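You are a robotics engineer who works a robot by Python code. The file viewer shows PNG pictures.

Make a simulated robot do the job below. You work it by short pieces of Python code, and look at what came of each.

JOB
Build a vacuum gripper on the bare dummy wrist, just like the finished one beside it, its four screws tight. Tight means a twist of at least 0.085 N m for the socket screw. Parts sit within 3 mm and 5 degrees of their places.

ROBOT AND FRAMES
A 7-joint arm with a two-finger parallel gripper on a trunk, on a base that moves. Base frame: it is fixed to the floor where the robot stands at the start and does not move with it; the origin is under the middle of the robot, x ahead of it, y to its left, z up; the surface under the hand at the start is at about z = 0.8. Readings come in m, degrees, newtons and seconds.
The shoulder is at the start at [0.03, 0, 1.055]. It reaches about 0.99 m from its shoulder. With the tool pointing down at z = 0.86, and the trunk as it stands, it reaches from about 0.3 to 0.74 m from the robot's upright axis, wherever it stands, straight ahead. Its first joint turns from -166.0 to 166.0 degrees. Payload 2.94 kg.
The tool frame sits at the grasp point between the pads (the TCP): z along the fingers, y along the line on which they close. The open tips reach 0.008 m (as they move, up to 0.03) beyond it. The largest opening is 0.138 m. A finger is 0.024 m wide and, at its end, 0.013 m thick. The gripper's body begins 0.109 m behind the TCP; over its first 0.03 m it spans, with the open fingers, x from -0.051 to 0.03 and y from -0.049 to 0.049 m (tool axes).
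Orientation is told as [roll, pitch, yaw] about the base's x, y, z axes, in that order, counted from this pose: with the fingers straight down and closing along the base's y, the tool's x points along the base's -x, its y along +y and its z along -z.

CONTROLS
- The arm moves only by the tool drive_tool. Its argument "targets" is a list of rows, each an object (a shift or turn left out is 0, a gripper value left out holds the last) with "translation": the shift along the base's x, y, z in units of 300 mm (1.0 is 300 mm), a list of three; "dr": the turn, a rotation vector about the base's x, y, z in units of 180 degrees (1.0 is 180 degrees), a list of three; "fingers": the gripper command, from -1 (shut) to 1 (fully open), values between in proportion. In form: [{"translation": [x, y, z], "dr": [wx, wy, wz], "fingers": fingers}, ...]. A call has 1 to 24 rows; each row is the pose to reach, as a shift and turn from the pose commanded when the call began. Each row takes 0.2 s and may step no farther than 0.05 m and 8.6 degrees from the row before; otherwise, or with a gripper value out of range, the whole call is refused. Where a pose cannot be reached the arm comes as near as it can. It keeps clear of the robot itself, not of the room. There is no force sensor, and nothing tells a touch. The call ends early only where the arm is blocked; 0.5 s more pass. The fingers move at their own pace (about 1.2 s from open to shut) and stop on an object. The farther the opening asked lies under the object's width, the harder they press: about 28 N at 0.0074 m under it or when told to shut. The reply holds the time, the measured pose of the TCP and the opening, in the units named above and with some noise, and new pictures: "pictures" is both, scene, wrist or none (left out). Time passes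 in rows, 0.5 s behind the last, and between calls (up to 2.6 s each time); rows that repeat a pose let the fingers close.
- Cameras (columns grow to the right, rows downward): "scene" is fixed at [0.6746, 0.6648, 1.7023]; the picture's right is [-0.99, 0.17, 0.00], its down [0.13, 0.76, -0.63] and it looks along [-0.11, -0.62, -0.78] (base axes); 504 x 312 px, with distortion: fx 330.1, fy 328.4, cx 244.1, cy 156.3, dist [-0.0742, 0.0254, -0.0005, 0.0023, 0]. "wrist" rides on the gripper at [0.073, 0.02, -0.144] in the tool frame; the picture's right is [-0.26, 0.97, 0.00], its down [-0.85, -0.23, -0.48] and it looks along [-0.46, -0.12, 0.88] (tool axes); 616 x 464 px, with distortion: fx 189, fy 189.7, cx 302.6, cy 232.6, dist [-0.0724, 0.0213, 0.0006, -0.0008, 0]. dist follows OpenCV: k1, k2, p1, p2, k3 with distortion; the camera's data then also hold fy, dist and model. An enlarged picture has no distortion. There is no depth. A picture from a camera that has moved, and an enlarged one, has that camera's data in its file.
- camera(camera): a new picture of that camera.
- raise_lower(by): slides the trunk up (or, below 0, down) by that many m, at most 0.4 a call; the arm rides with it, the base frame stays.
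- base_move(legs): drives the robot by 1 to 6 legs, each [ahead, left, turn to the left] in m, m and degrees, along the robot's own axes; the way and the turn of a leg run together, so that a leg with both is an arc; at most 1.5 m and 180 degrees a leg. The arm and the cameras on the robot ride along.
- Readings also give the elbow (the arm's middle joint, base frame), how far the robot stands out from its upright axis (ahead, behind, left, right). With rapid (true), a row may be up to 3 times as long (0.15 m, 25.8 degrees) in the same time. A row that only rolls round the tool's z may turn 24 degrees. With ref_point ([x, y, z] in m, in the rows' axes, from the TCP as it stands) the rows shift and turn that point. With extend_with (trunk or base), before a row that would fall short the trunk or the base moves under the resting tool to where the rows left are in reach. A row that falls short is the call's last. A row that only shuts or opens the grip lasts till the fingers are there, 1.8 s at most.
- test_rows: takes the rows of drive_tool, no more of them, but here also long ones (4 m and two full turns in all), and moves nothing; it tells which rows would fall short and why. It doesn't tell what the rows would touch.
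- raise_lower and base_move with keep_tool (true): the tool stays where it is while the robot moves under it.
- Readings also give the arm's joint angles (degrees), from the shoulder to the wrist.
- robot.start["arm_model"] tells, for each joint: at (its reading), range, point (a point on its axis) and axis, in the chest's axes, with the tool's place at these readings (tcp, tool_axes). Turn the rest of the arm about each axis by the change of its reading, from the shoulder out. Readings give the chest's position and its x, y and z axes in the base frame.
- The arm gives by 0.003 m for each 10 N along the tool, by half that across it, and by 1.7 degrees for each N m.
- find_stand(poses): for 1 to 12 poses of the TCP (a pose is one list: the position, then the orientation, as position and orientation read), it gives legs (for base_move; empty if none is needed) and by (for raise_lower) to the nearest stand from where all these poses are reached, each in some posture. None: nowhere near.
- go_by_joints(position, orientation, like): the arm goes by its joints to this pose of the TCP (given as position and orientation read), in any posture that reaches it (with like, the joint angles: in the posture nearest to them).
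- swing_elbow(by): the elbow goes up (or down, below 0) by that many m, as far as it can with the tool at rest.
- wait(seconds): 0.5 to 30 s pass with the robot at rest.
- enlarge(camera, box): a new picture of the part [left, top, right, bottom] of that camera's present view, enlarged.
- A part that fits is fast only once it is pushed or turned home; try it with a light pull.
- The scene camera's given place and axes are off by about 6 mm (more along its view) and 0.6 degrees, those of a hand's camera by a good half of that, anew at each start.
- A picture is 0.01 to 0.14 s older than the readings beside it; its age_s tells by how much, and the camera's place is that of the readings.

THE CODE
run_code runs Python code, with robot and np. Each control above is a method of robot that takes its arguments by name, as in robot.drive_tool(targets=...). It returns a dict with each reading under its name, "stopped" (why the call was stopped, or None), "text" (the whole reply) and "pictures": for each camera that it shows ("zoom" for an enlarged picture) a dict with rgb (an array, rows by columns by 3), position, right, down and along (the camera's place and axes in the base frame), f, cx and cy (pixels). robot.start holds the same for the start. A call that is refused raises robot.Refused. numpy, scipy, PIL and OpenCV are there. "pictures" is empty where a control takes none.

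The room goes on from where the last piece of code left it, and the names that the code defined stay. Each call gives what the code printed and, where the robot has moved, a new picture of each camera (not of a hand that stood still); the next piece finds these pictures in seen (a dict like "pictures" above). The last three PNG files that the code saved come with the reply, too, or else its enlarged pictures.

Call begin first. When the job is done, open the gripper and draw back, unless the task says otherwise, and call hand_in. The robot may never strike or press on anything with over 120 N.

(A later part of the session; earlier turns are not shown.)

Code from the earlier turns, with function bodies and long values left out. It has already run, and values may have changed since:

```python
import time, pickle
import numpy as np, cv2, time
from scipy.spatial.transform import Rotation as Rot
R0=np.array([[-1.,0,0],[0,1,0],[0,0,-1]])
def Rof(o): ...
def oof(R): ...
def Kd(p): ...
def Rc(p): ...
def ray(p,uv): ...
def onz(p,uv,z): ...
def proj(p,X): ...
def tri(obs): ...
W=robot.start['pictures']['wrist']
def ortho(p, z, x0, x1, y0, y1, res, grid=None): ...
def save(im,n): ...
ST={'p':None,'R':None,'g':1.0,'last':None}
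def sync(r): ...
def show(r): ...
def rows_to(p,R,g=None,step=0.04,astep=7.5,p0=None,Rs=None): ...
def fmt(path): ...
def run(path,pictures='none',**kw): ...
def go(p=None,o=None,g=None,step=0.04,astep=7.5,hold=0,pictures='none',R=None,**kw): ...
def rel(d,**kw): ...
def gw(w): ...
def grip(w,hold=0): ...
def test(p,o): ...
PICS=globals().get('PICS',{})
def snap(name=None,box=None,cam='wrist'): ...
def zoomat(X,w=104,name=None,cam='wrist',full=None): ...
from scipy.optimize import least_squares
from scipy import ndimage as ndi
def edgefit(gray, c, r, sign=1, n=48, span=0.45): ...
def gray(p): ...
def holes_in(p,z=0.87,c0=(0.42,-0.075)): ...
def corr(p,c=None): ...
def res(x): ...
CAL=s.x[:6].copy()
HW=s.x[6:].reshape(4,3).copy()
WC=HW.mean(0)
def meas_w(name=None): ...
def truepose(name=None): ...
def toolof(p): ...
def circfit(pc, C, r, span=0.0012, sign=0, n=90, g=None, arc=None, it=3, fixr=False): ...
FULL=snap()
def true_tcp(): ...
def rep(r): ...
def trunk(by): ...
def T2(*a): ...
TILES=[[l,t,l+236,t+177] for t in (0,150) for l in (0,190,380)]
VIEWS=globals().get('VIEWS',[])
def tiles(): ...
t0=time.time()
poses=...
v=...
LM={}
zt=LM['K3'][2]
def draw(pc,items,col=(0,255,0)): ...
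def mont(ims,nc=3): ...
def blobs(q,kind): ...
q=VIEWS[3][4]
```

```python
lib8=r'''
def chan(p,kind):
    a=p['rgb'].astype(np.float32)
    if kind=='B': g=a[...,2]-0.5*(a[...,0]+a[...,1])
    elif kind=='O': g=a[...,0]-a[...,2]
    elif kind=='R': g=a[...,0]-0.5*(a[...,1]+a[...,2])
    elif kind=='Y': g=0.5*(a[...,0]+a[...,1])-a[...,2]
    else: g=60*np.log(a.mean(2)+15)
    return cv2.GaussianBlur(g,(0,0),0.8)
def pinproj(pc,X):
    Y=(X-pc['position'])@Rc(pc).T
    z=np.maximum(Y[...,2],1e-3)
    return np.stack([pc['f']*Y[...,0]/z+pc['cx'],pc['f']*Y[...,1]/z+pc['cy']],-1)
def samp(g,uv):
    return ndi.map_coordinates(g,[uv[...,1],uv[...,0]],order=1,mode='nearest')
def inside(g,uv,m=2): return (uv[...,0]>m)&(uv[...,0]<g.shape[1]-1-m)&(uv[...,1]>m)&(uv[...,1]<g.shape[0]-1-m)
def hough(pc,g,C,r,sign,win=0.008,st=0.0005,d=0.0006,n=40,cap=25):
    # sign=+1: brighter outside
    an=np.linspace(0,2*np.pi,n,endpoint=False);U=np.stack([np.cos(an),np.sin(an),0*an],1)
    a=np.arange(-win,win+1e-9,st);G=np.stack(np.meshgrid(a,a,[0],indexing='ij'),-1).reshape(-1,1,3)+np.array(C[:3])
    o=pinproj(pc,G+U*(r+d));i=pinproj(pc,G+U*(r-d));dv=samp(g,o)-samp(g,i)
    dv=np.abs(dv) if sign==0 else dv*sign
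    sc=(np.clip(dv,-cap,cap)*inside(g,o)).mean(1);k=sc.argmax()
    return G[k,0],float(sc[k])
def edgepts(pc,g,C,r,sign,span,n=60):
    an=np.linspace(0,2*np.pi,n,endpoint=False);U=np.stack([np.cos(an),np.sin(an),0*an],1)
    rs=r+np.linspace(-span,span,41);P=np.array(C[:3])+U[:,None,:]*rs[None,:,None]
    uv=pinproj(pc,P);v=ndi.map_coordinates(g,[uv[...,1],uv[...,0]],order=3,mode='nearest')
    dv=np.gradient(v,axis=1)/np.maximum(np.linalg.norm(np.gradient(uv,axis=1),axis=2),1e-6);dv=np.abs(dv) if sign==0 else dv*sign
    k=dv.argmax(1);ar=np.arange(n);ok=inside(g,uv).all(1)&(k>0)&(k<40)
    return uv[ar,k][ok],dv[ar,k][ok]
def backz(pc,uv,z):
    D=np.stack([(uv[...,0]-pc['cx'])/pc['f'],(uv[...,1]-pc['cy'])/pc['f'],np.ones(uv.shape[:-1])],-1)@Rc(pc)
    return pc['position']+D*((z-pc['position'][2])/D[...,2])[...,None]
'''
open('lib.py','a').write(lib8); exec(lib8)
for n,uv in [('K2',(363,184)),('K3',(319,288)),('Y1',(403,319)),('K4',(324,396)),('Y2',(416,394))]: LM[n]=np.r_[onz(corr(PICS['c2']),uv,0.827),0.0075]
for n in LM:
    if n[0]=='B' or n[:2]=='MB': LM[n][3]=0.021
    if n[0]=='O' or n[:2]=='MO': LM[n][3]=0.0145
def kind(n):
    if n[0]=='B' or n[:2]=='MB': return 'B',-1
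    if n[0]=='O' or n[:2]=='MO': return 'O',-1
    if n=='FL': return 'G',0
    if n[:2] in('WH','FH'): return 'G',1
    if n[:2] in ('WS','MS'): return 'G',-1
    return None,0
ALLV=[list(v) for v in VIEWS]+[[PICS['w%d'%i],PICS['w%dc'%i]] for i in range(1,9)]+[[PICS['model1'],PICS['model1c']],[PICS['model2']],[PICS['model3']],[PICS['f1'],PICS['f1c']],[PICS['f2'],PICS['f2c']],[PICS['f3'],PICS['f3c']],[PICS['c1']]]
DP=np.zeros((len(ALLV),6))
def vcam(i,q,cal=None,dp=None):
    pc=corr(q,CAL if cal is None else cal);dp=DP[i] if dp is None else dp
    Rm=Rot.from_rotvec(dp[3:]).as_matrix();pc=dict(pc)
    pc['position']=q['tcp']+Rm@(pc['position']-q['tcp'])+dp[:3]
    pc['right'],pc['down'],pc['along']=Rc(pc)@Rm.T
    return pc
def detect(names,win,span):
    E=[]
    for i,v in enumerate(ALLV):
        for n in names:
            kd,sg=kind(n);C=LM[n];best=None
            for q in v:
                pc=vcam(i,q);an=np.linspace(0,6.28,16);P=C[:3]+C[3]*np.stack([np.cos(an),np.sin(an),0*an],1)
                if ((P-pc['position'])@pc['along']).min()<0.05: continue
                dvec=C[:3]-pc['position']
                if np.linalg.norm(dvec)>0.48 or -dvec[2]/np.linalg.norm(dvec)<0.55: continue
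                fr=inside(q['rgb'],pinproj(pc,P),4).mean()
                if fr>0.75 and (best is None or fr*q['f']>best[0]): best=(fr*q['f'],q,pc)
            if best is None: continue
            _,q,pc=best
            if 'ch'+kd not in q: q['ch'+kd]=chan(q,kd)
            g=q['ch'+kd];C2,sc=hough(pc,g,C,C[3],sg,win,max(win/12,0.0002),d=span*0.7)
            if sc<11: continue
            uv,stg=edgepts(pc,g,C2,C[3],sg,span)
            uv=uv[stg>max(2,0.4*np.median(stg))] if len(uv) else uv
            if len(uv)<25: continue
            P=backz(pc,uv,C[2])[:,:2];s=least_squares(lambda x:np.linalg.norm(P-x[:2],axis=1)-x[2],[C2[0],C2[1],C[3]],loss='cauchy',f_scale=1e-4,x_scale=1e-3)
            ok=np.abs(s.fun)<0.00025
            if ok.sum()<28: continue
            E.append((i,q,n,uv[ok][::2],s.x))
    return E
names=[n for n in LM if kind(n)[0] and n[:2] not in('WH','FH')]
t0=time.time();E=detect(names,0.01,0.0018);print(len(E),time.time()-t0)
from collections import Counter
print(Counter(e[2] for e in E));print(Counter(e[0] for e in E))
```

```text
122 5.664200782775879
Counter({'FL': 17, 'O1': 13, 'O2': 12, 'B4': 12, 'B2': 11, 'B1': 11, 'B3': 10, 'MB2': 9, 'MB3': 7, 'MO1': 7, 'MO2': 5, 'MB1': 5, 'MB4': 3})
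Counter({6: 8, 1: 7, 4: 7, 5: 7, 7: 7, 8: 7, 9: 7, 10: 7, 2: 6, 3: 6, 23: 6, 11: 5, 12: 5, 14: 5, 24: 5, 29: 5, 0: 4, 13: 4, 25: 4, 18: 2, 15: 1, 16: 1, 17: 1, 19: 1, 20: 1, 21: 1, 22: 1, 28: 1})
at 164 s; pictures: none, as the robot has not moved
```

```python
from scipy.sparse import lil_matrix
def bundle(E,sp=0.0007,sr=np.radians(0.1),free_f=False):
    global CAL,DP
    nm=sorted(set(e[2] for e in E));ix={n:k for k,n in enumerate(nm)};nv=len(ALLV)
    x0=np.r_[CAL,DP.ravel(),np.array([LM[n] for n in nm]).ravel()]
    o=6+6*nv
    pre=[]
    for i,q,n,uv,_ in E:
        D=np.stack([(uv[:,0]-q['cx'])/q['f'],(uv[:,1]-q['cy'])/q['f'],np.ones(len(uv))],1)
        pre.append((i,ix[n],D,Rc(q),np.array(q['position']),q['tcp']))
    def f(x):
        out=[];Rcal=Rot.from_rotvec(x[3:6]).as_matrix();dp=x[6:o].reshape(nv,6);Rm=Rot.from_rotvec(dp[:,3:]).as_matrix();L=x[o:].reshape(-1,4)
        for i,k,D,R,pos,tcp in pre:
            c=tcp+Rm[i]@(pos+R.T@x[:3]-tcp)+dp[i,:3];V=D@(Rcal@R@Rm[i].T)
            P=c+V*((L[k,2]-c[2])/V[:,2])[:,None]
            out.append((np.hypot(P[:,0]-L[k,0],P[:,1]-L[k,1])-L[k,3])/0.00025)
        e=np.concatenate(out);e=np.sign(e)*np.sqrt(2*np.log1p(e*e/2))
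        return np.r_[e,(dp[:,:3]/sp).ravel(),(dp[:,3:]/sr).ravel(),x[:3]/0.004,x[3:6]/np.radians(0.4)]
    m=sum(len(p[2]) for p in pre);Sp=lil_matrix((m+6*nv+6,len(x0)));r0=0
    for i,k,D,*_ in pre:
        r1=r0+len(D);Sp[r0:r1,:6]=1;Sp[r0:r1,6+6*i:12+6*i]=1;Sp[r0:r1,o+4*k:o+4*k+4]=1;r0=r1
    for i in range(nv):
        for a in range(3): Sp[m+3*i+a,6+6*i+a]=1;Sp[m+3*nv+3*i+a,9+6*i+a]=1
    for a in range(6): Sp[m+6*nv+a,a]=1
    from scipy.optimize._numdiff import approx_derivative,group_columns
    grp=group_columns(Sp);x=x0.copy()
    for it in range(25):
        r=f(x);J=approx_derivative(f,x,method='2-point',abs_step=1e-7,sparsity=(Sp,grp)).toarray()
        A=J.T@J;lam=1e-7
        while True:
            dx=-np.linalg.solve(A+lam*np.diag(np.diag(A)+1),J.T@r)
            if (f(x+dx)**2).sum()<=(r**2).sum() or lam>1: break
            lam*=10
        x+=dx
        if np.abs(dx).max()<2e-6: break
    r=f(x);cov=np.linalg.inv(A)
    CAL=x[:6].copy();DP=x[6:o].reshape(nv,6).copy()
    for n in nm: LM[n]=x[o+4*ix[n]:o+4*ix[n]+4].copy()
    print('it',it,'rms',np.sqrt((r[:m]**2).mean())*0.25,'CAL',CAL[:3]*1000,np.degrees(CAL[3:]),'sd',np.sqrt(np.diag(cov))[:3]*1000,np.degrees(np.sqrt(np.diag(cov))[3:6]))
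    print('dp rms',DP[:,:3].std(0)*1000,np.degrees(DP[:,3:].std(0)))
    return nm
t0=time.time()
nm=bundle(E)
for n in nm: print(n,LM[n])
dz=LM['FL'][:3]-WC
for k in range(4): LM['WH%d'%k][:3]=HW[k]+dz
print(time.time()-t0)
```

```text
it 14 rms 0.07544838635417048 CAL [-6.1278 -1.9463 -3.4306] [-0.1236 -0.0026  0.0142] sd [0.1885 0.6247 1.1052] [0.0309 0.0355 0.0445]
dp rms [0.6138 0.5497 0.6273] [0.0349 0.0389 0.0308]
B1 [0.4015 0.0833 0.8395 0.02  ]
B2 [0.492  0.1315 0.8394 0.02  ]
B3 [0.4502 0.2252 0.8393 0.02  ]
B4 [0.5164 0.2025 0.8392 0.02  ]
FL [ 0.419  -0.0813  0.8708  0.039 ]
MB1 [ 0.4141 -0.481   0.9518  0.0199]
MB2 [ 0.4724 -0.3108  0.9519  0.02  ]
MB3 [ 0.5764 -0.3465  0.9516  0.02  ]
MB4 [ 0.5181 -0.5169  0.9514  0.02  ]
MO1 [ 0.4291 -0.391   0.9519  0.0139]
MO2 [ 0.5615 -0.4365  0.9515  0.014 ]
O1 [0.4677 0.0605 0.8395 0.014 ]
O2 [0.4258 0.1542 0.8395 0.014 ]
3.5608668327331543
at 164 s; pictures: none, as the robot has not moved
```

```python
c=LM['FL'][:3];ang=np.radians(-18.9)
def rz(a): return Rot.from_euler('z',a,degrees=True).as_matrix()
for k,(a,b) in enumerate([(1,1),(-1,1),(-1,-1),(1,-1)]):
    LM['WH%d'%k]=np.r_[c+rz(-19.3)@[0.02*a,0.02*b,0],0.003]
    LM['FH%d'%k]=np.r_[np.array([0.6583,0.155,0.838])+rz(-19.3)@[0.02*a,0.02*b,0],0.0034]
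    LM['WS%d'%k]=np.r_[np.array([c[0],c[1],0.811])+rz(-19.3)@[0.047*a,0.047*b,0],0.0045]
names=[n for n in LM if kind(n)[0]]
big=[n for n in names if n[:2] not in('WH','FH','WS')];small=[n for n in names if n not in big]
E=detect(big,0.003,0.001)+detect(small,0.003,0.0008);print(Counter(e[2] for e in E))
nm=bundle(E)
E=detect(big,0.0012,0.0008)+detect(small,0.0012,0.0006);print(Counter(e[2] for e in E))
nm=bundle(E)
for n in nm: print(n,np.round(LM[n]*1000,2))
print(np.round(DP[:,:3]*1000,1).T)
```

```text
Counter({'WH0': 20, 'WH2': 20, 'WH3': 20, 'WS2': 20, 'WH1': 19, 'WS0': 19, 'WS1': 18, 'FL': 17, 'WS3': 14, 'O2': 12, 'B2': 12, 'O1': 12, 'B1': 11, 'FH2': 11, 'B3': 10, 'B4': 10, 'FH1': 10, 'MB2': 9, 'FH0': 9, 'FH3': 9, 'MB3': 7, 'MO1': 7, 'MO2': 5, 'MB1': 5, 'MB4': 4})
it 14 rms 0.08385750969929477 CAL [-6.1598 -2.6887 -2.2826] [-0.0844 -0.0223  0.0636] sd [0.1667 0.5001 0.8656] [0.0234 0.0289 0.0389]
dp rms [0.6324 0.6974 0.7008] [0.0476 0.0431 0.0344]
Counter({'WH0': 20, 'WH2': 20, 'WH3': 20, 'WH1': 19, 'WS2': 19, 'FL': 17, 'WS0': 17, 'WS1': 17, 'WS3': 14, 'O2': 12, 'B2': 12, 'B1': 11, 'O1': 11, 'FH2': 11, 'B3': 10, 'B4': 10, 'FH1': 10, 'MB2': 9, 'FH0': 9, 'FH3': 9, 'MO1': 7, 'MB3': 6, 'MO2': 5, 'MB1': 5, 'MB4': 4})
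it 5 rms 0.08130431514518353 CAL [-6.1702 -2.7123 -2.29  ] [-0.0781 -0.0265  0.066 ] sd [0.1667 0.5007 0.8668] [0.0234 0.0289 0.039 ]
dp rms [0.6377 0.7006 0.7077] [0.0491 0.0375 0.034 ]
B1 [401.36  83.43 838.24  20.01]
B2 [491.9  131.76 838.23  20.01]
B3 [449.95 225.42 838.27  20.01]
B4 [516.19 202.74 838.18  20.02]
FH0 [683.56 166.6  835.31   3.39]
FH1 [645.68 179.56 835.35   3.38]
FH2 [632.73 141.69 835.34   3.39]
FH3 [670.57 128.74 835.36   3.4 ]
FL [419.02 -81.21 869.37  38.96]
MB1 [ 414.37 -481.39  950.45   19.99]
MB2 [ 472.66 -310.91  950.43   20.01]
MB3 [ 576.87 -346.53  950.27   20.  ]
MB4 [ 518.62 -517.26  950.19   20.05]
MO1 [ 429.34 -391.23  950.57   13.98]
MO2 [ 562.   -436.71  950.28   13.99]
O1 [467.61  60.76 838.32  13.97]
O2 [425.65 154.42 838.33  13.99]
WH0 [444.41 -68.77 869.47   2.98]
WH1 [406.57 -55.8  869.47   2.99]
WH2 [393.62 -93.65 869.49   2.99]
WH3 [ 431.46 -106.6   869.45    3.  ]
WS0 [479.81 -51.34 810.67   4.33]
WS1 [388.96 -20.31 810.64   4.22]
WS2 [ 357.88 -111.16  810.58    4.2 ]
WS3 [ 448.71 -142.26  810.51    4.26]
[[-0.3 -0.3 -1.3  0.  -0.6 -0.4  0.7  0.6  0.4  0.7  0.8 -0.3  0.2 -0.3  0.8 -0.9  0.5 -0.6 -0.4 -1.3 -0.2  1.3  0.7 -0.2  0.4 -0.5 -0.4  0.9  0.4 -0.2]
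 [ 0.6  1.5  0.2 -0.3 -0.   0.5  0.6 -0.2 -0.8  0.4  1.2  0.7 -0.4 -0.  -0.6 -0.5 -0.1 -0.1 -0.2 -0.6  0.6  0.2  0.7 -0.8  0.8  0.1 -1.5 -1.3 -0.9  0.6]
 [ 0.1  1.4 -0.6  0.5 -0.6  0.  -1.3 -0.3 -0.4  0.7  0.2  0.   0.7 -0.7  0.4 -0.4 -0.6 -0.2  0.1  0.9 -0.9  1.6 -0.   0.4  0.4 -1.2 -0.5 -0.3 -0.6  1.2]]
at 164 s; pictures: none, as the robot has not moved
```

```python
VI={}
for i,v in enumerate(ALLV):
    for q in v: VI[id(q)]=i
def PC(n):
    q=PICS[n];return vcam(VI[id(q)],q) if id(q) in VI else corr(q)
def T2(*a):
    X,e=tri([(PC(a[i]),a[i+1]) for i in range(0,len(a),2)]);return np.round(X*1000,1),np.round(np.array(e)*1000,2)
YAW=-18.9;WC=LM['FL'][:3].copy();WC[2]=0.8694
MC=np.mean([LM['MB%d'%k][:3] for k in (1,2,3,4)],0);print(MC)
def fitcirc3(C,r,kd,sg,views,win=0.003,span=0.0007,zs=None,minsc=6):
    # level circle from several views
    C=np.array(C,float);out=None
    for it,w in enumerate((win,0.001,0.0006)):
        D=[]
        for pc in views:
            if (C-pc['position'])@pc['along']<0.05: continue
            if not inside(pc['rgb'],pinproj(pc,C),15): continue
            g=chan(pc,kd);C2,sc=hough(pc,g,C,r,sg,w,w/10,d=span*0.6)
            if sc<minsc: continue
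            uv,st=edgepts(pc,g,C2,r,sg,span)
            if len(uv)>20: D.append((pc,uv[st>0.4*np.median(st)]))
        if len(D)<2: return None
        f=lambda x:np.concatenate([np.linalg.norm(backz(pc,uv,x[2])[:,:2]-x[:2],axis=1)-x[3] for pc,uv in D])
        s=least_squares(f,np.r_[C,r],loss='cauchy',f_scale=1.5e-4,x_scale=1e-3);C=s.x[:3];r=s.x[3]
    return np.round(s.x*1000,2),len(D),round(np.median(np.abs(s.fun))*1000,3)
AV=[vcam(i,q) for i,v in enumerate(ALLV) for q in v]
def near(C,dmax=0.36,cmin=0.7):
    return [pc for pc in AV if np.linalg.norm(C-pc['position'])<dmax and (pc['position'][2]-C[2])/np.linalg.norm(C-pc['position'])>cmin and inside(pc['rgb'],pinproj(pc,np.array(C)),20)]
for n,a in [('scr1',('model1',(229,185),'model2',(253,210),'model3',(229,229))),('scr2',('model1',(294,170),'model2',(320,204),'model3',(318,210))),('scr3',('model1',(310,230),'model2',(339,271),'model3',(333,277),'V10_3',(499,629-462))),
   ('sil top',('model1',(265,258),'model2',(237,313),'model3',(296,357),'V10_3',(392,629-462),'V12_4',(1024-616,666-462))),
   ('boss f',('f1',(323,242),'f2',(320,238),'f3',(316,241))),
 ('st nl',('f1',(106,207),'f2',(82,249),'f3',(391,20))),('st nm',('f1',(284,117),'f2',(290,157),'f3',(454,226))),('st nr',('f1',(507,91),'f2',(546,120),'f3',(448,377))),
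 ('st fl',('f1',(197,387),'f2',(196,376),'f3',(137,102))),('st fm',('f1',(355,374),'f2',(353,355),'f3',(189,293))),('st fr',('f1',(518,316),'f2',(514,302),'f3',(269,415)))]:
    print(n,*T2(*a))
for n,a,b in [('s1',(423,128),(160.5,65.5)),('s2',(336.5,152),(188.5,149)),('s3',(254.5,174.5),(213,222)),('s4',(174,196.5),(235,287.5)),
  ('ej hole',(399,258),(295,119)),('sil top',(328,294),(336,180)),('holder top',(222,320),(359,280)),('tray sc1',(451,73),(108,20))]:
    print(n,*T2('t1',a,'t2',b))
for n in ['K1','K2','K3','K4']: 
    C=LM[n][:3].copy();
    if n!='K1': C=onz(PC('c2'),{'K2':(363,184),'K3':(319,288),'K4':(324,396)}[n],0.834)
    else: C=onz(PC('c1'),(375,312),0.834)
    print(n,fitcirc3(C,0.0043,'G',1,near(C)))
for n in ['Y1','Y2']:
    C=onz(PC('c2'),{'Y1':(403,319),'Y2':(416,394)}[n],0.834);print(n,fitcirc3(C,0.0043,'Y',1,near(C)),fitcirc3(C,0.007,'Y',-1,near(C)))
```

```text
[ 0.4956 -0.414   0.9503]
scr1 [ 470.2 -426.6  894.5] [0.11 0.14 0.11]
scr2 [ 483.4 -388.5  894.7] [0.34 0.43 0.45]
scr3 [ 520.9 -401.1  896. ] [0.25 0.25 0.22 0.19]
sil top [ 495.5 -414.2  961.1] [0.71 0.78 0.3  0.11 0.6 ]
boss f [657.9 153.9 844. ] [0.9  0.67 0.72]
st nl [576.5  86.4 872.5] [0.41 0.38 0.63]
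st nm [592.  176.8 872.8] [0.08 0.2  0.16]
st nr [634.9 257.2 872.8] [0.6  0.29 0.41]
st fl [681.4  50.6 871.7] [0.24 0.18 0.07]
st fm [723.7 131.5 873.1] [0.12 0.32 0.31]
st fr [739.2 221.5 872.6] [0.22 0.07 0.15]
s1 [ 272.  -203.6  836.5] [0.13 0.13]
s2 [ 258.8 -241.4  835.1] [0.08 0.08]
s3 [ 245.9 -278.8  834.6] [0.1 0.1]
s4 [ 232.7 -317.   833.9] [0.1 0.1]
ej hole [ 309.3 -240.4  860.4] [0.11 0.11]
sil top [ 306.8 -279.1  850. ] [0.59 0.59]
holder top [ 289.3 -331.1  849.3] [0.32 0.32]
tray sc1 [ 260.6 -180.9  821.1] [0.02 0.02]
K1 (array([454.69, 181.27, 834.74,   4.73]), 10, np.float64(0.142))
K2 (array([479.46, 265.35, 834.05,   4.76]), 6, np.float64(0.113))
K3 (array([518.78, 292.17, 834.08,   4.69]), 4, np.float64(0.111))
K4 (array([547.89, 340.76, 834.32,   4.56]), 5, np.float64(0.066))
Y1 (array([494.85, 326.89, 834.12,   4.51]), 4, np.float64(0.049)) None
Y2 (array([508.87, 365.78, 834.48,   4.5 ]), 5, np.float64(0.056)) None
at 164 s; pictures: none, as the robot has not moved
```

```python
r=go([0.42,0.05,1.12],[0,0,-19])
r=go([0.33,0.40,1.15],[0,25,20],hold=2);show(r)
f=snap('env1');save(cv2.resize(f['rgb'],None,fx=2,fy=2,interpolation=cv2.INTER_CUBIC),'a')
S2=snap('sc',None,'scene')
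p=snap(None,[310,120,504,300],'scene');save(p['rgb'],'b')
r=go([0.70,0.22,1.02],[0,-20,0],hold=2);show(r)
p=zoomat([0.92,0.25,0.81],70,'red1');save(p['rgb'],'c')
```

```text
pos [0.3367 0.3726 1.1505] ori [-0.8, 23.2, 16.6] open 0.1381 q [-30.6, 36.6, 30.1, 50.3, -3.1, 115.4, 40.8] stop None
pos [0.7056 0.1941 1.0195] ori [1.7, -21.7, -3.1] open 0.1381 q [-10.7, 40.4, 14.5, 62.2, -19.0, 58.4, 30.1] stop None
at 171 s; pictures: scene, wrist, a.png, b.png, c.png
```

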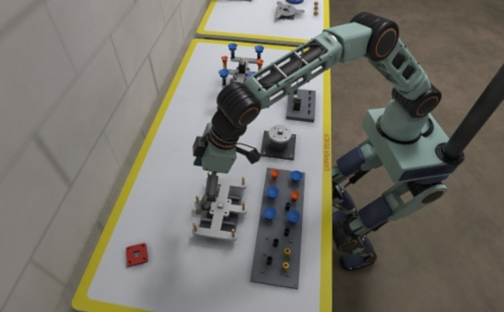

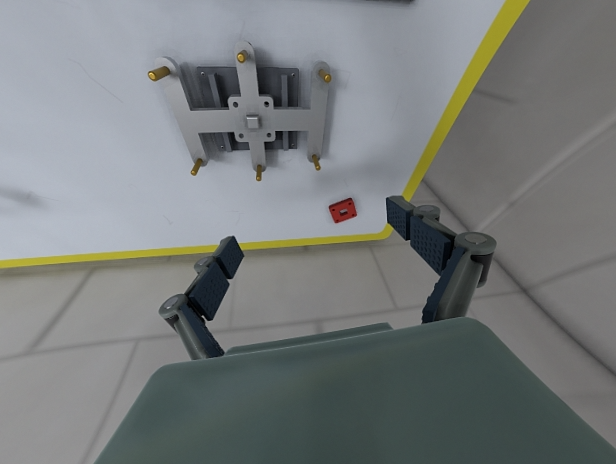

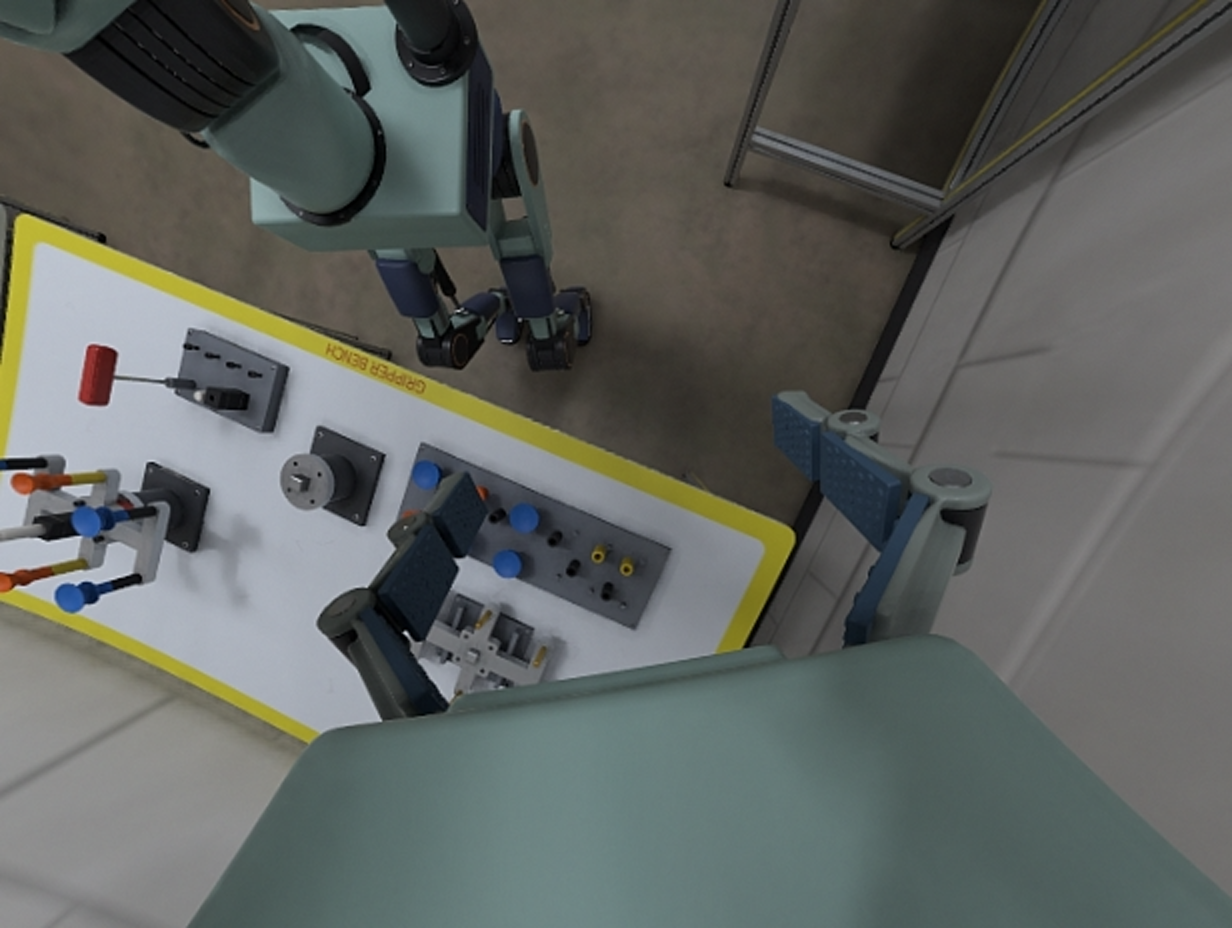

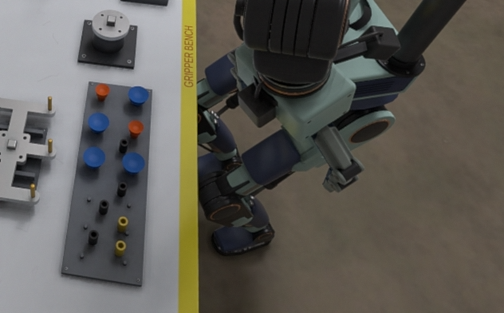

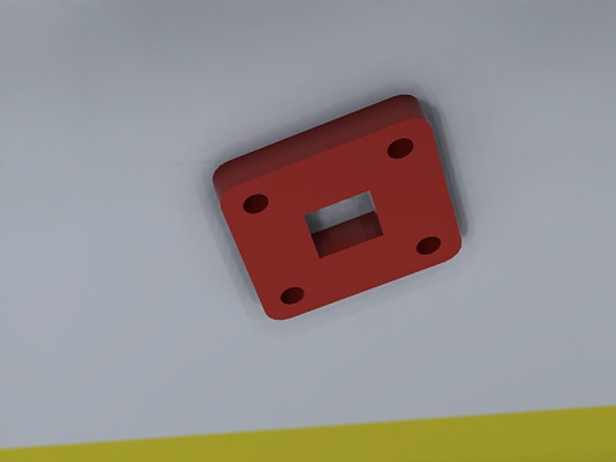

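```python
lib9=r'''
def run(path,pictures='none',quiet=False,**kw):
    r=None
    while path:
        ch=path[:24]
        for i,(p,R,g) in enumerate(ch):
            if np.linalg.norm(Rot.from_matrix(R@ST['R'].T).as_rotvec())>np.radians(170): ch=ch[:i];break
        path=path[len(ch):]
        r=robot.drive_tool(targets=fmt(ch),pictures=pictures if not path else 'none',**kw)
        ST['p']=np.array(ch[-1][0]);ST['R']=ch[-1][1];ST['last']=r
        for _,_,g in ch:
            if g is not None: ST['g']=g
        odd=[l for l in r['text'].split('\n') if l.split(':')[0] not in KNOWN and l.strip()]
        if r['stopped'] or any('short' in l or 'block' in l for l in odd):
            print('STOPPED/SHORT:',r['stopped'],odd); sync(r); raise RuntimeError('move ended early')
        if odd and not quiet: print('NOTE',odd)
        if np.linalg.norm(np.array(r['position'])-ST['p'])>0.007 and not quiet: print('OFF',np.array(r['position'])-ST['p'])
    return r
KNOWN={'clock','position','orientation','opening','joint angles','elbow','trunk travel left (down, up)','robot x, y, heading','stands out','chest position','chest axes',"joints allow a turn about the tool's z of"}
'''
open('lib.py','a').write(lib9); exec(lib9)
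sync(ST['last'])
W['cam']='wrist';PICS['W']=W
e=corr(PICS['env1']);N=rz(YAW)[:,0];Tt=rz(YAW)[:,1]
def nt(X): return np.round([X@N,X@Tt,X[2]],3)
print('left knee',nt(tri([(e,(274,178)),(corr(W),(277,94))])[0]),'right knee',nt(tri([(e,(220,177)),(corr(W),(214,113))])[0]))
print('edge',nt(onz(e,(250,196),0.8)),nt(onz(e,(390,262),0.8)),'left end',nt(onz(e,(385,302),0.8)))
print('wall',nt(onz(e,(445,165),0)),nt(onz(e,(400,260),0)),'rack legs',nt(onz(e,(364,92),0)),nt(onz(e,(448,122),0)))
pr=corr(PICS['red1'])
for z in (0.81,0.812):
    H=np.array([onz(pr,q,z) for q in [(256,203),(400,148),(428,245),(292,295)]]);print(H.mean(0),np.linalg.norm(H-np.roll(H,1,0),axis=1),np.degrees(np.arctan2(*(H[2]-H[1])[[1,0]])))
print(nt(H.mean(0)))
fr=corr(snap());print('back edge',nt(onz(fr,(300,244),0.8)))
```

```text
left knee [0.111 0.186 0.443] right knee [ 0.195 -0.045  0.489]
edge [0.213 0.256 0.8  ] [0.234 0.681 0.8  ] left end [0.343 0.717 0.8  ]
wall [-0.402  1.075  0.   ] [0.282 1.069 0.   ] rack legs [-0.647  0.407  0.   ] [-0.655  0.98   0.   ]
[0.9148 0.2556 0.81  ] [0.0401 0.04   0.0401 0.0401] 5.8873992559680515
[0.9126 0.2553 0.812 ] [0.0399 0.0397 0.0399 0.0399] 5.8873992559680355
[0.781 0.537 0.812]
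back edge [0.905 0.438 0.8  ]
at 171 s; pictures: none, as the robot has not moved
```

```python
r=go([0.62,-0.12,1.0],[0,0,-19],hold=1);show(r)
ims=[]
for w in [0.138,0.10,0.07,0.056,0.03,0.015,0.0]:
    r=grip(w,hold=1);print(w,r['opening'],r['clock'])
    box=[190,160,450,355] if w>0.06 else [230,170,390,290]
    p=snap('g%d'%round(w*1000),box);ims.append(p['rgb'])
save(mont(ims[:4],2),'a');save(mont(ims[4:],2),'b')
```

```text
pos [ 0.6207 -0.1224  0.9972] ori [0.1, -0.4, -19.1] open 0.1381 q [18.5, 39.2, 12.3, 64.3, -7.9, 76.9, 11.9] stop None
0.138 0.1381 174.2
0.1 0.1002 175.2
0.07 0.07 176.2
0.056 0.0557 177.0
0.03 0.0299 178.0
0.015 0.0151 178.8
0.0 0.0 179.6
at 180 s; pictures: scene, wrist, a.png, b.png
```

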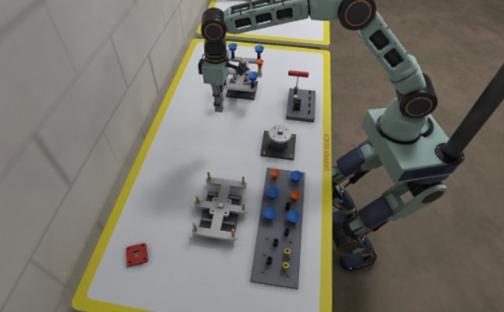

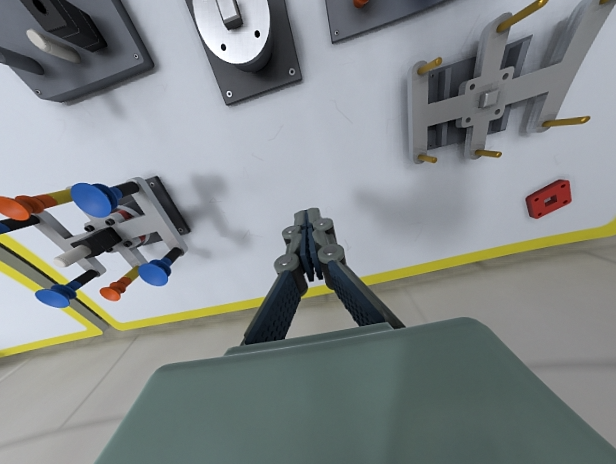

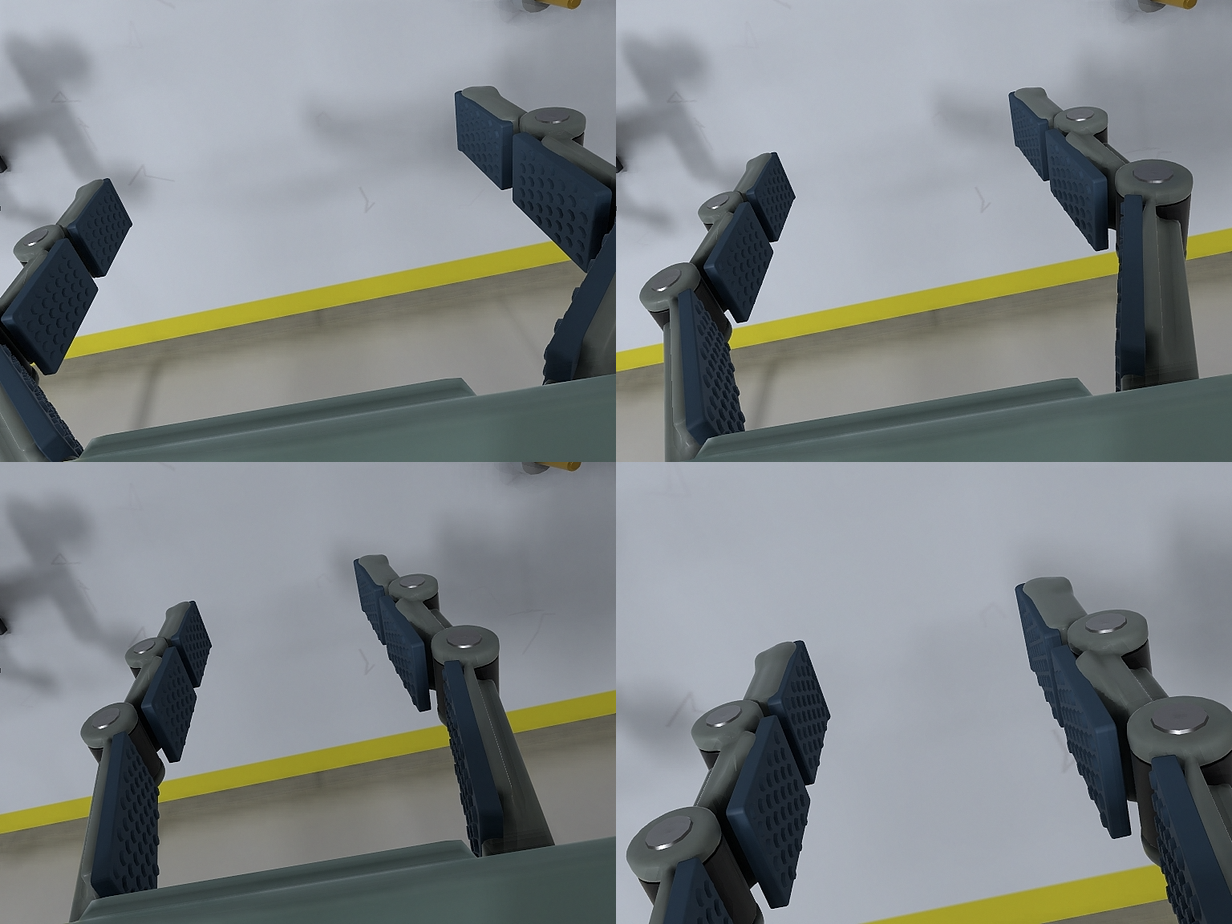

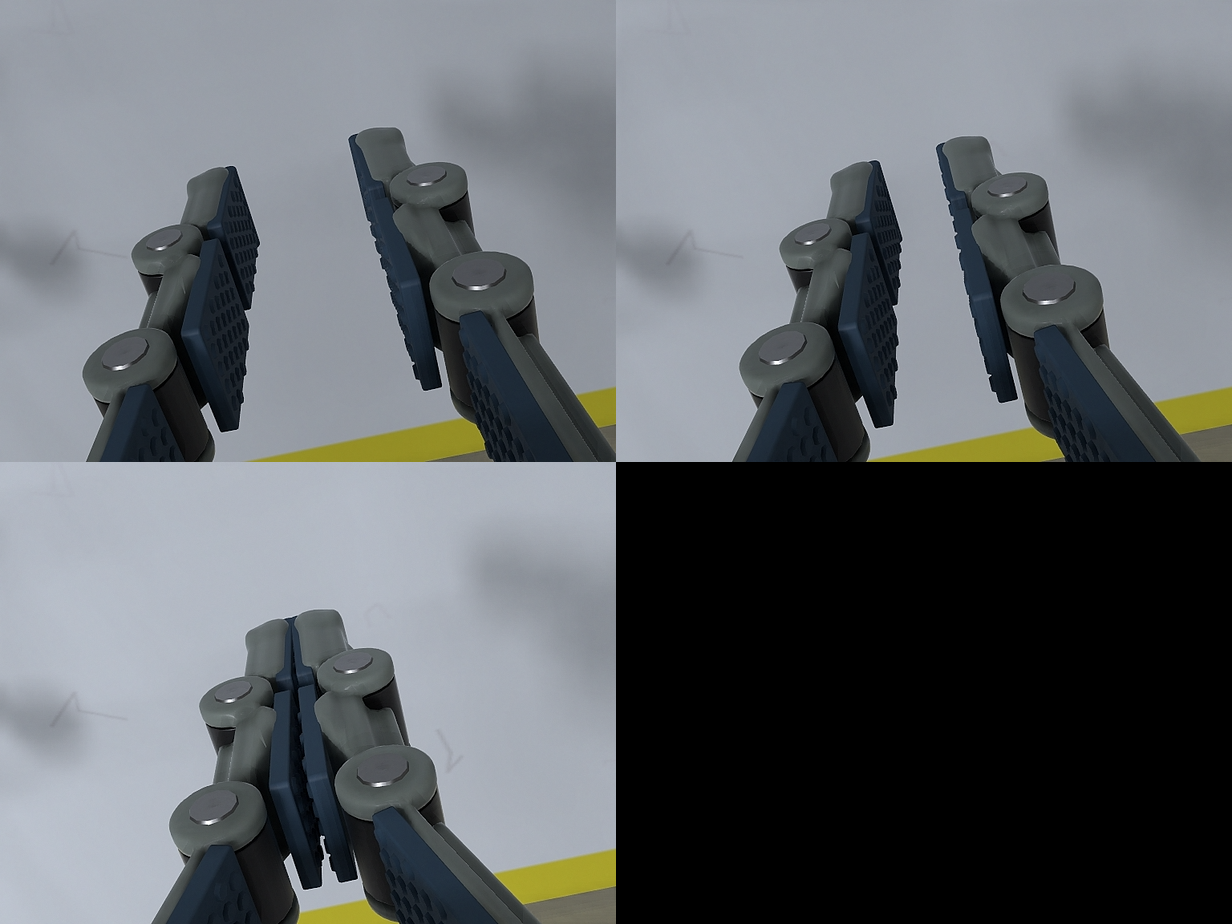

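```python
ps=[];Rs=[]
for v in ALLV:
    q=v[0];Rt=Rof(q['ori']);ps.append(Rt.T@(q['position']-q['tcp']));Rs.append(Rc(q)@Rt)
ps=np.array(ps);print(ps.mean(0),ps.std(0));Rm=Rot.from_matrix(Rs).mean();print(Rm.as_matrix(),np.degrees((Rot.from_matrix(Rs)*Rm.inv()).as_rotvec().std(0)))
CAMP0=ps.mean(0);CAMR0=Rm.as_matrix()
lib10=r'''
def toolcam(p):
    q=dict(p);q['position']=CAMP0.copy();q['right'],q['down'],q['along']=CAMR0;q['corr']=False
    return corr(q)
def onplane(pc,uv,P0,n):
    o,v=ray(pc,uv);return o+v*((np.array(P0)-o)@n)/(v@n)
'''
open('lib.py','a').write(lib10); exec(lib10)
print(toolcam(PICS['g0'])['position'])
D={138:[(111,179),(132,223),(455,93),(457,145)],100:[(778-616,152),(795-616,196),(1008-616,93),(1014-616,143)],70:[(196,601-462),(212,645-462),(354,560-462),(362,609-462)],56:[(804-616,641-462),(830-616,716-462),(1015-616,586-462),(1029-616,668-462)],30:[(235,167),(260,243),(348,136),None],15:[(879-616,161),(902-616,238),(936-616,145),None],0:[(292,617-462),None,None,None]}
for w,pts in D.items():
    pc=toolcam(PICS['g%d'%w]);o=[]
    for k,uv in enumerate(pts):
        if uv is None: continue
        X=onplane(pc,uv,[0.011 if k%2==0 else -0.011,0,0],np.array([1.,0,0]));o.append(np.round(X[1:]*1000,1))
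    Y=[np.round(onplane(pc,uv,[0,(-1 if k<2 else 1)*w/2000,0],np.array([0,1.,0]))[[0,2]]*1000,1) for k,uv in enumerate(pts) if uv is not None]
    print(w,'yz',*o,' | xz',*Y)
```

```text
[ 0.0723  0.0194 -0.1439] [0.001  0.0009 0.0008]
[[-0.2622  0.965   0.0002]
 [-0.849  -0.2305 -0.4755]
 [-0.4588 -0.1248  0.8797]] [0.0842 0.0708 0.0747]
[ 0.0773  0.0143 -0.1446]
138 yz [-69.1   7.9] [-69.    6.8] [69.9  8.9] [69.5  8.9]  | xz [11.1  7.7] [-11.    6.7] [12.1  6.3] [-10.2   7.5]
100 yz [-50.2  23.2] [-50.1  21. ] [50.6 24.5] [49.8 22.1]  | xz [11.2 22.8] [-10.9  20.8] [12.1 21.7] [-11.4  22.9]
70 yz [-35.2  28.4] [-34.8  26. ] [35.8 29.6] [35.1 26.3]  | xz [11.3 27.7] [-11.4  26.7] [13.5 23.1] [-10.6  25.5]
56 yz [-28.5  29.7] [-28.   26.7] [28.5 30.8] [27.6 27. ]  | xz [11.7 27.8] [-11.1  26.8] [13.2 25.1] [-13.8  32.5]
30 yz [-15.5  29.8] [-14.8  26.7] [15.1 31.5]  | xz [12.  27.1] [-11.7  28. ] [20.7  5.7]
15 yz [-7.8 29. ] [-7.4 26. ] [ 7.6 30.1]  | xz [11.9 26.8] [-11.3  26.5] [10.4 31.8]
0 yz [ 0.  28.1]  | xz [10.9 28.3]
at 180 s; pictures: none, as the robot has not moved
```

```python
CAMP0=np.array([0.0725,0.0196,-0.144])
def tipz(w): return float(np.interp(w,[0,0.015,0.03,0.056,0.07,0.1,0.138],[0.0282,0.0293,0.030,0.030,0.0285,0.0235,0.008]))
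pickle.dump(dict(CAL=CAL,LM=LM,CAMP0=CAMP0,CAMR0=CAMR0),open('cal.pkl','wb'))
r=go([0.48,0.05,1.12],[0,0,-5],g=gw(0.09));show(r)
r=robot.base_move(legs=[[0,0,-18.8]]);print(r['text']);sync(r)
```

```text
pos [0.4791 0.0487 1.1178] ori [0.0, -0.2, -5.5] open 0.0896 q [10.1, 11.1, 19.3, 87.3, -3.7, 82.0, 14.9] stop None
clock: 183.0
position: [0.4696, -0.109, 1.1157]
orientation: [0.2, 0.0, -24.3]
opening: 0.0896
joint angles: [10.2, 11.3, 19.3, 87.1, -3.6, 82.2, 14.8]
elbow: [0.1235, -0.0486, 1.4002]
trunk travel left (down, up): [-0.275, 0.179]
robot x, y, heading: [-0.0, -0.0002, -18.9]
stands out: [0.532, 0.283, 0.283, 0.283]
chest position: [0.0005, 0.0003, 1.055]
chest axes: [[0.9468, -0.3217, 0.0], [0.3217, 0.9468, 0.0], [0.0, 0.0001, 1.0]]
at 183 s; pictures: scene, wrist
```

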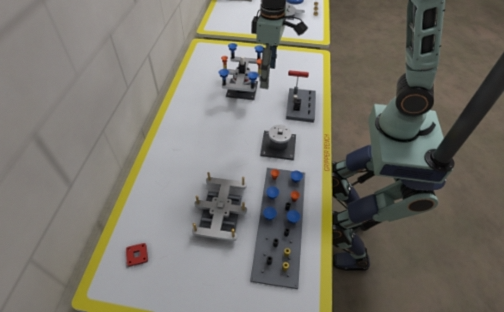

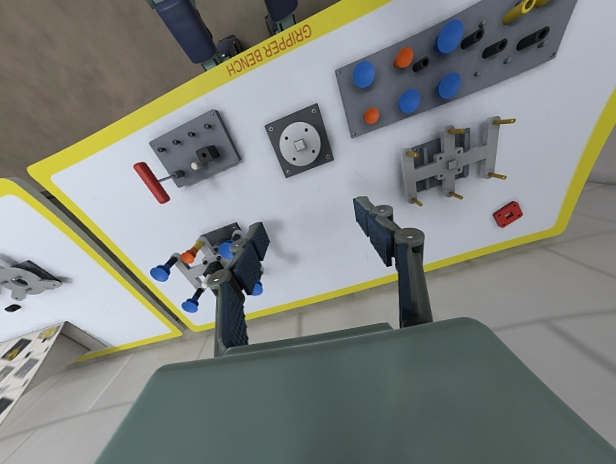

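```python
r=robot.base_move(legs=[[-0.005,0.38,0]]);print(r['text']);sync(r)
for th in (10,15,20):
    R=rz(5.9)@Rot.from_euler('y',-th,degrees=True).as_matrix()@R0
    tip=np.array([0.9148,0.2556,0.806]);p=tip-R[:,2]*0.028
    print(th,oof(R),p,robot.test_rows(targets=fmt([(p+[-0.03,0,0.08],R,None),(p,R,None)]))['text'])
```

```text
clock: 187.0
position: [0.5892, 0.2685, 1.1162]
orientation: [0.2, 0.0, -23.6]
opening: 0.0896
joint angles: [10.2, 11.3, 19.3, 87.1, -3.7, 82.2, 14.8]
elbow: [0.2436, 0.3242, 1.4002]
trunk travel left (down, up): [-0.275, 0.179]
robot x, y, heading: [0.1215, 0.3736, -18.1]
stands out: [0.532, 0.283, 0.283, 0.283]
chest position: [0.1184, 0.371, 1.0546]
chest axes: [[0.9508, -0.3098, 0.0], [0.3098, 0.9508, 0.0001], [0.0, -0.0001, 1.0]]
10 [ -0.  -10.    5.9] [0.91   0.2551 0.8336] would fall short: row 2 (row 2: the arm is stretched; short by 0.042 m and 0.0 degrees; no clear posture reaches the last pose from here; it does with the base 0.1 m ahead and 0.0 to the left; it does with the tool turned by [2.0, -15.0, 0.0] degrees about the base axes; with extend_with the robot looks for a place from which the rows are in reach)
15 [  0.  -15.    5.9] [0.9076 0.2549 0.833 ] every row is in reach
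20 [ -0.  -20.    5.9] [0.9053 0.2546 0.8323] every row is in reach
at 187 s; pictures: scene, wrist
```

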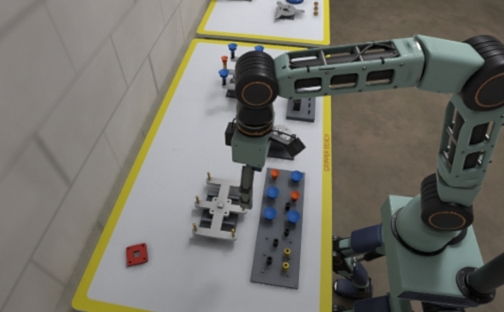

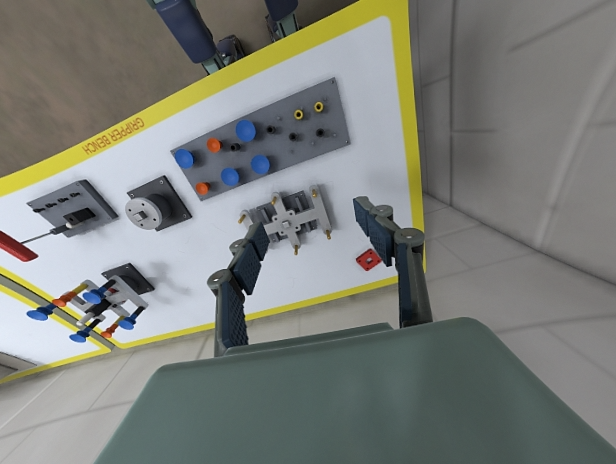

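```python
lib11=r'''
def rz(a): return Rot.from_euler('z',a,degrees=True).as_matrix()
def inframe(pc,R,t):
    q=dict(pc);q['position']=R.T@(pc['position']-t);q['right'],q['down'],q['along']=Rc(pc)@R;return q
def patfit(pcs,pat,R,t,dof='xyzw',win=0.004,span=0.0006,ywin=0,minsc=4,verbose=False):
    # pat: list of (x,y,z,r,kind,sign); pose (R,t) of the object in the frame of the cameras pcs; dof in object axes, u v w = turns
    if isinstance(pcs,dict): pcs=[pcs]
    R=np.array(R,float);t=np.array(t,float);G=[{k:chan(pc,k) for k in set(c[4] for c in pat)} for pc in pcs]
    if win>0:
        best=None;an=np.linspace(0,2*np.pi,24,endpoint=False);U=np.stack([np.cos(an),np.sin(an),0*an],1)
        a=np.arange(-win,win+1e-9,max(win/14,0.00025));off=np.stack(np.meshgrid(a,a,[0],indexing='ij'),-1).reshape(-1,1,3)
        for yw in (np.arange(-ywin,ywin+1e-6,1.0) if ywin else [0]):
            sc=0
            for pc,g in zip(pcs,G):
                q=inframe(pc,R@rz(yw),t)
                for c in pat:
                    o=pinproj(q,off+np.array(c[:3])+U*(c[3]+span*0.7));i=pinproj(q,off+np.array(c[:3])+U*(c[3]-span*0.7))
                    dv=samp(g[c[4]],o)-samp(g[c[4]],i);dv=np.abs(dv) if c[5]==0 else dv*c[5]
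                    sc=sc+(np.clip(dv,-25,25)*inside(g[c[4]],o)).mean(1)
            k=sc.argmax()
            if best is None or sc[k]>best[0]: best=(sc[k],yw,off[k,0])
        R=R@rz(best[1]);t=t+R@best[2]
    idx=['xyzuvw'.index(c) for c in dof]
    for it in range(3):
        D=[]
        for pc,g in zip(pcs,G):
            q=inframe(pc,R,t)
            for c in pat:
                uv,st=edgepts(q,g[c[4]],c[:3],c[3],c[5],span*(1.3 if it==0 else 0.8),n=48 if c[3]<0.01 else 120)
                if len(uv)>8:
                    ok=st>max(0.8,0.35*np.percentile(st,75))
                    if ok.sum()>8: D.append((pc,c,uv[ok]))
        def f(x):
            z=np.zeros(6);z[idx]=x;R2=R@Rot.from_rotvec(z[3:]*20).as_matrix();t2=t+R@z[:3];qs={id(pc):inframe(pc,R2,t2) for pc in pcs}
            return np.concatenate([np.linalg.norm(backz(qs[id(pc)],uv,c[2])[:,:2]-c[:2],axis=1)-c[3] for pc,c,uv in D])*1e3
        if not D: raise RuntimeError('pattern not seen')
        s=least_squares(f,np.zeros(len(idx)),loss='cauchy',f_scale=0.08,x_scale=1e-3,diff_step=None)
        z=np.zeros(6);z[idx]=s.x;t=t+R@z[:3];R=R@Rot.from_rotvec(z[3:]*20).as_matrix()
    info=(int((np.abs(s.fun)<0.15).sum()),len(s.fun),round(float(np.median(np.abs(s.fun))),3))
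    return R,t,info
def drawpat(pc,pat,R,t,im=None,col=(0,255,0)):
    im=pc['rgb'].copy() if im is None else im;an=np.linspace(0,2*np.pi,60)
    for c in pat:
        P=np.stack([c[0]+c[3]*np.cos(an),c[1]+c[3]*np.sin(an),0*an+c[2]],1)@R.T+t
        cv2.polylines(im,[np.round(pinproj(pc,P)*16).clip(-1e6,1e6).astype(np.int32)],True,col,1,cv2.LINE_AA,4)
    return im
def yawof(R): return float(np.degrees(np.arctan2(R[1,0],R[0,0])))
SQ=[(1,1),(-1,1),(-1,-1),(1,-1)]
def zoomT(X,w=104,name=None):
    # enlarge round a point given in the tool frame
    u,v=proj(toolcam(FULL),X)[0];h=w*464/616
    l=np.clip(u-w/2,0,616-w);t=np.clip(v-h/2,0,464-h)
    return snap(name,[l,t,l+w,t+h])
def zoomB(X,w=104,name=None):
    r=ST['last'];return zoomT(Rof(r['orientation']).T@(np.array(X)-r['position']),w,name)
'''
open('lib.py','a').write(lib11); exec(lib11)
PLATE=[(0.02*a,0.02*b,0,0.0034,'R',1) for a,b in SQ]
Rg=rz(5.9)@Rot.from_euler('y',-20,degrees=True).as_matrix()@R0
r=go([0.80,0.255,1.0],R=Rg,g=gw(0.085));r=go([0.89,0.255,0.885],R=Rg,hold=2);show(r)
p=zoomB([0.9148,0.2556,0.81],110,'red2')
Rp,tp,info=patfit(corr(p),PLATE,rz(5.9),[0.9148,0.2556,0.81],win=0.012,ywin=3);print(yawof(Rp),tp,info)
save(drawpat(corr(p),PLATE,Rp,tp),'a')
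save(ortho(inframe(corr(p),Rp,tp),0,-0.04,0.04,-0.04,0.04,0.0001,0.01),'b')
```

```text
pos [0.8903 0.256  0.8833] ori [0.1, -20.0, 5.8] open 0.0844 q [0.6, 58.0, 19.5, 52.9, -13.7, 51.8, -10.0] stop None
6.035464782149291 [0.9145 0.2549 0.8093] (187, 192, 0.048)
at 190 s; pictures: scene, wrist, a.png, b.png
```

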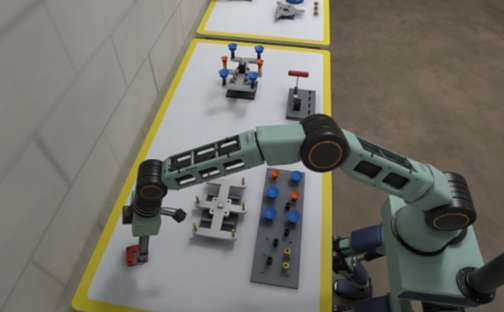

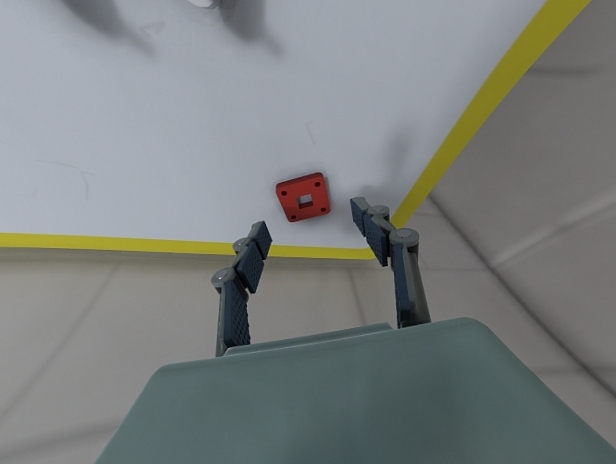

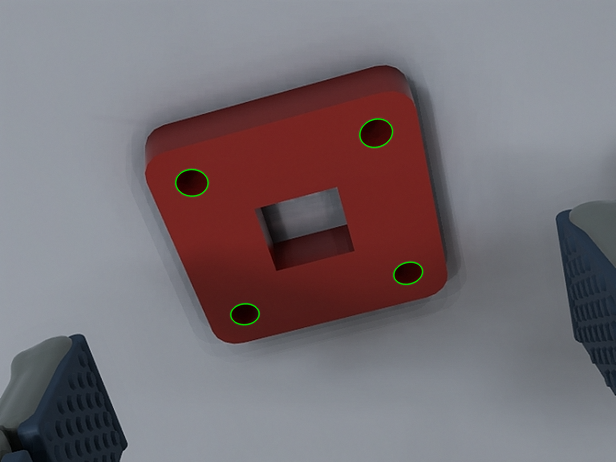

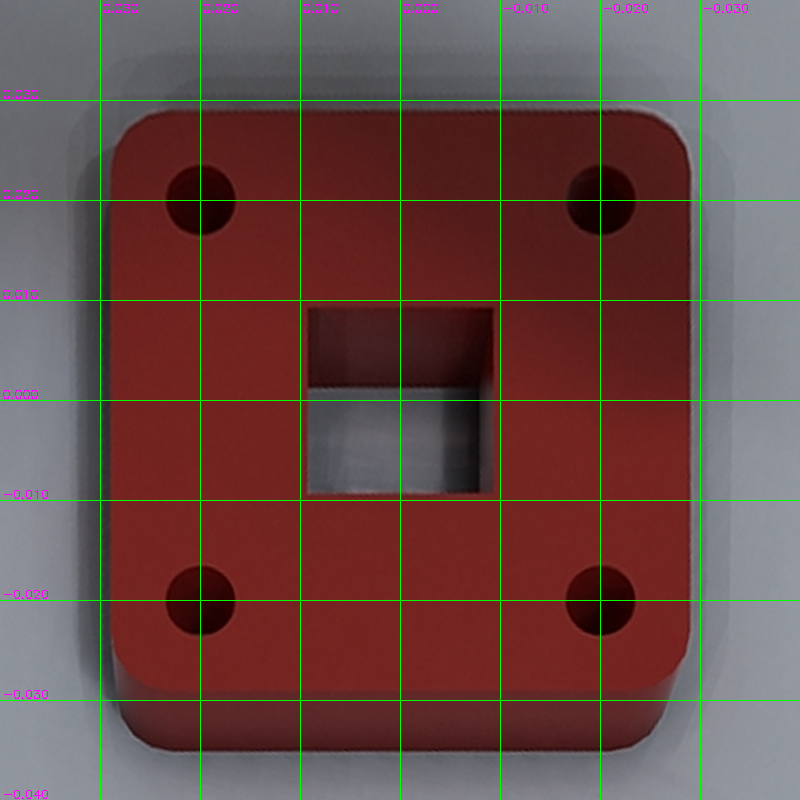

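```python
q=inframe(corr(PICS['red2']),Rp,tp);c=q['position'];print(c)
# an edge at x=-0.029, depth d shows at x=-0.035 on the top plane
print('thick',c[2]*((-0.029-c[0])/(-0.0351-c[0])-1),c[2]*((0.0093-c[0])/(0.0013-c[0])-1))
Rw=rz(YAW)
ims=[]
for n in ['w1c','w8c']:
    q=inframe(PC(n),Rw,WC);print(q['position'])
    ims.append(ortho(q,0,-0.02,0.02,-0.02,0.02,0.00007,0.005))
    ims.append(ortho(q,0.014,-0.02,0.02,-0.02,0.02,0.00007,0.005))
save(np.vstack([np.hstack(ims[:2]),np.hstack(ims[2:])]),'a')
```

```text
[-0.1466  0.0176  0.1831]
thick 0.01001417031891795 0.009902015261309708
[-0.0788  0.0235  0.2049]
[0.0117 0.0863 0.2054]
at 190 s; pictures: a.png
```

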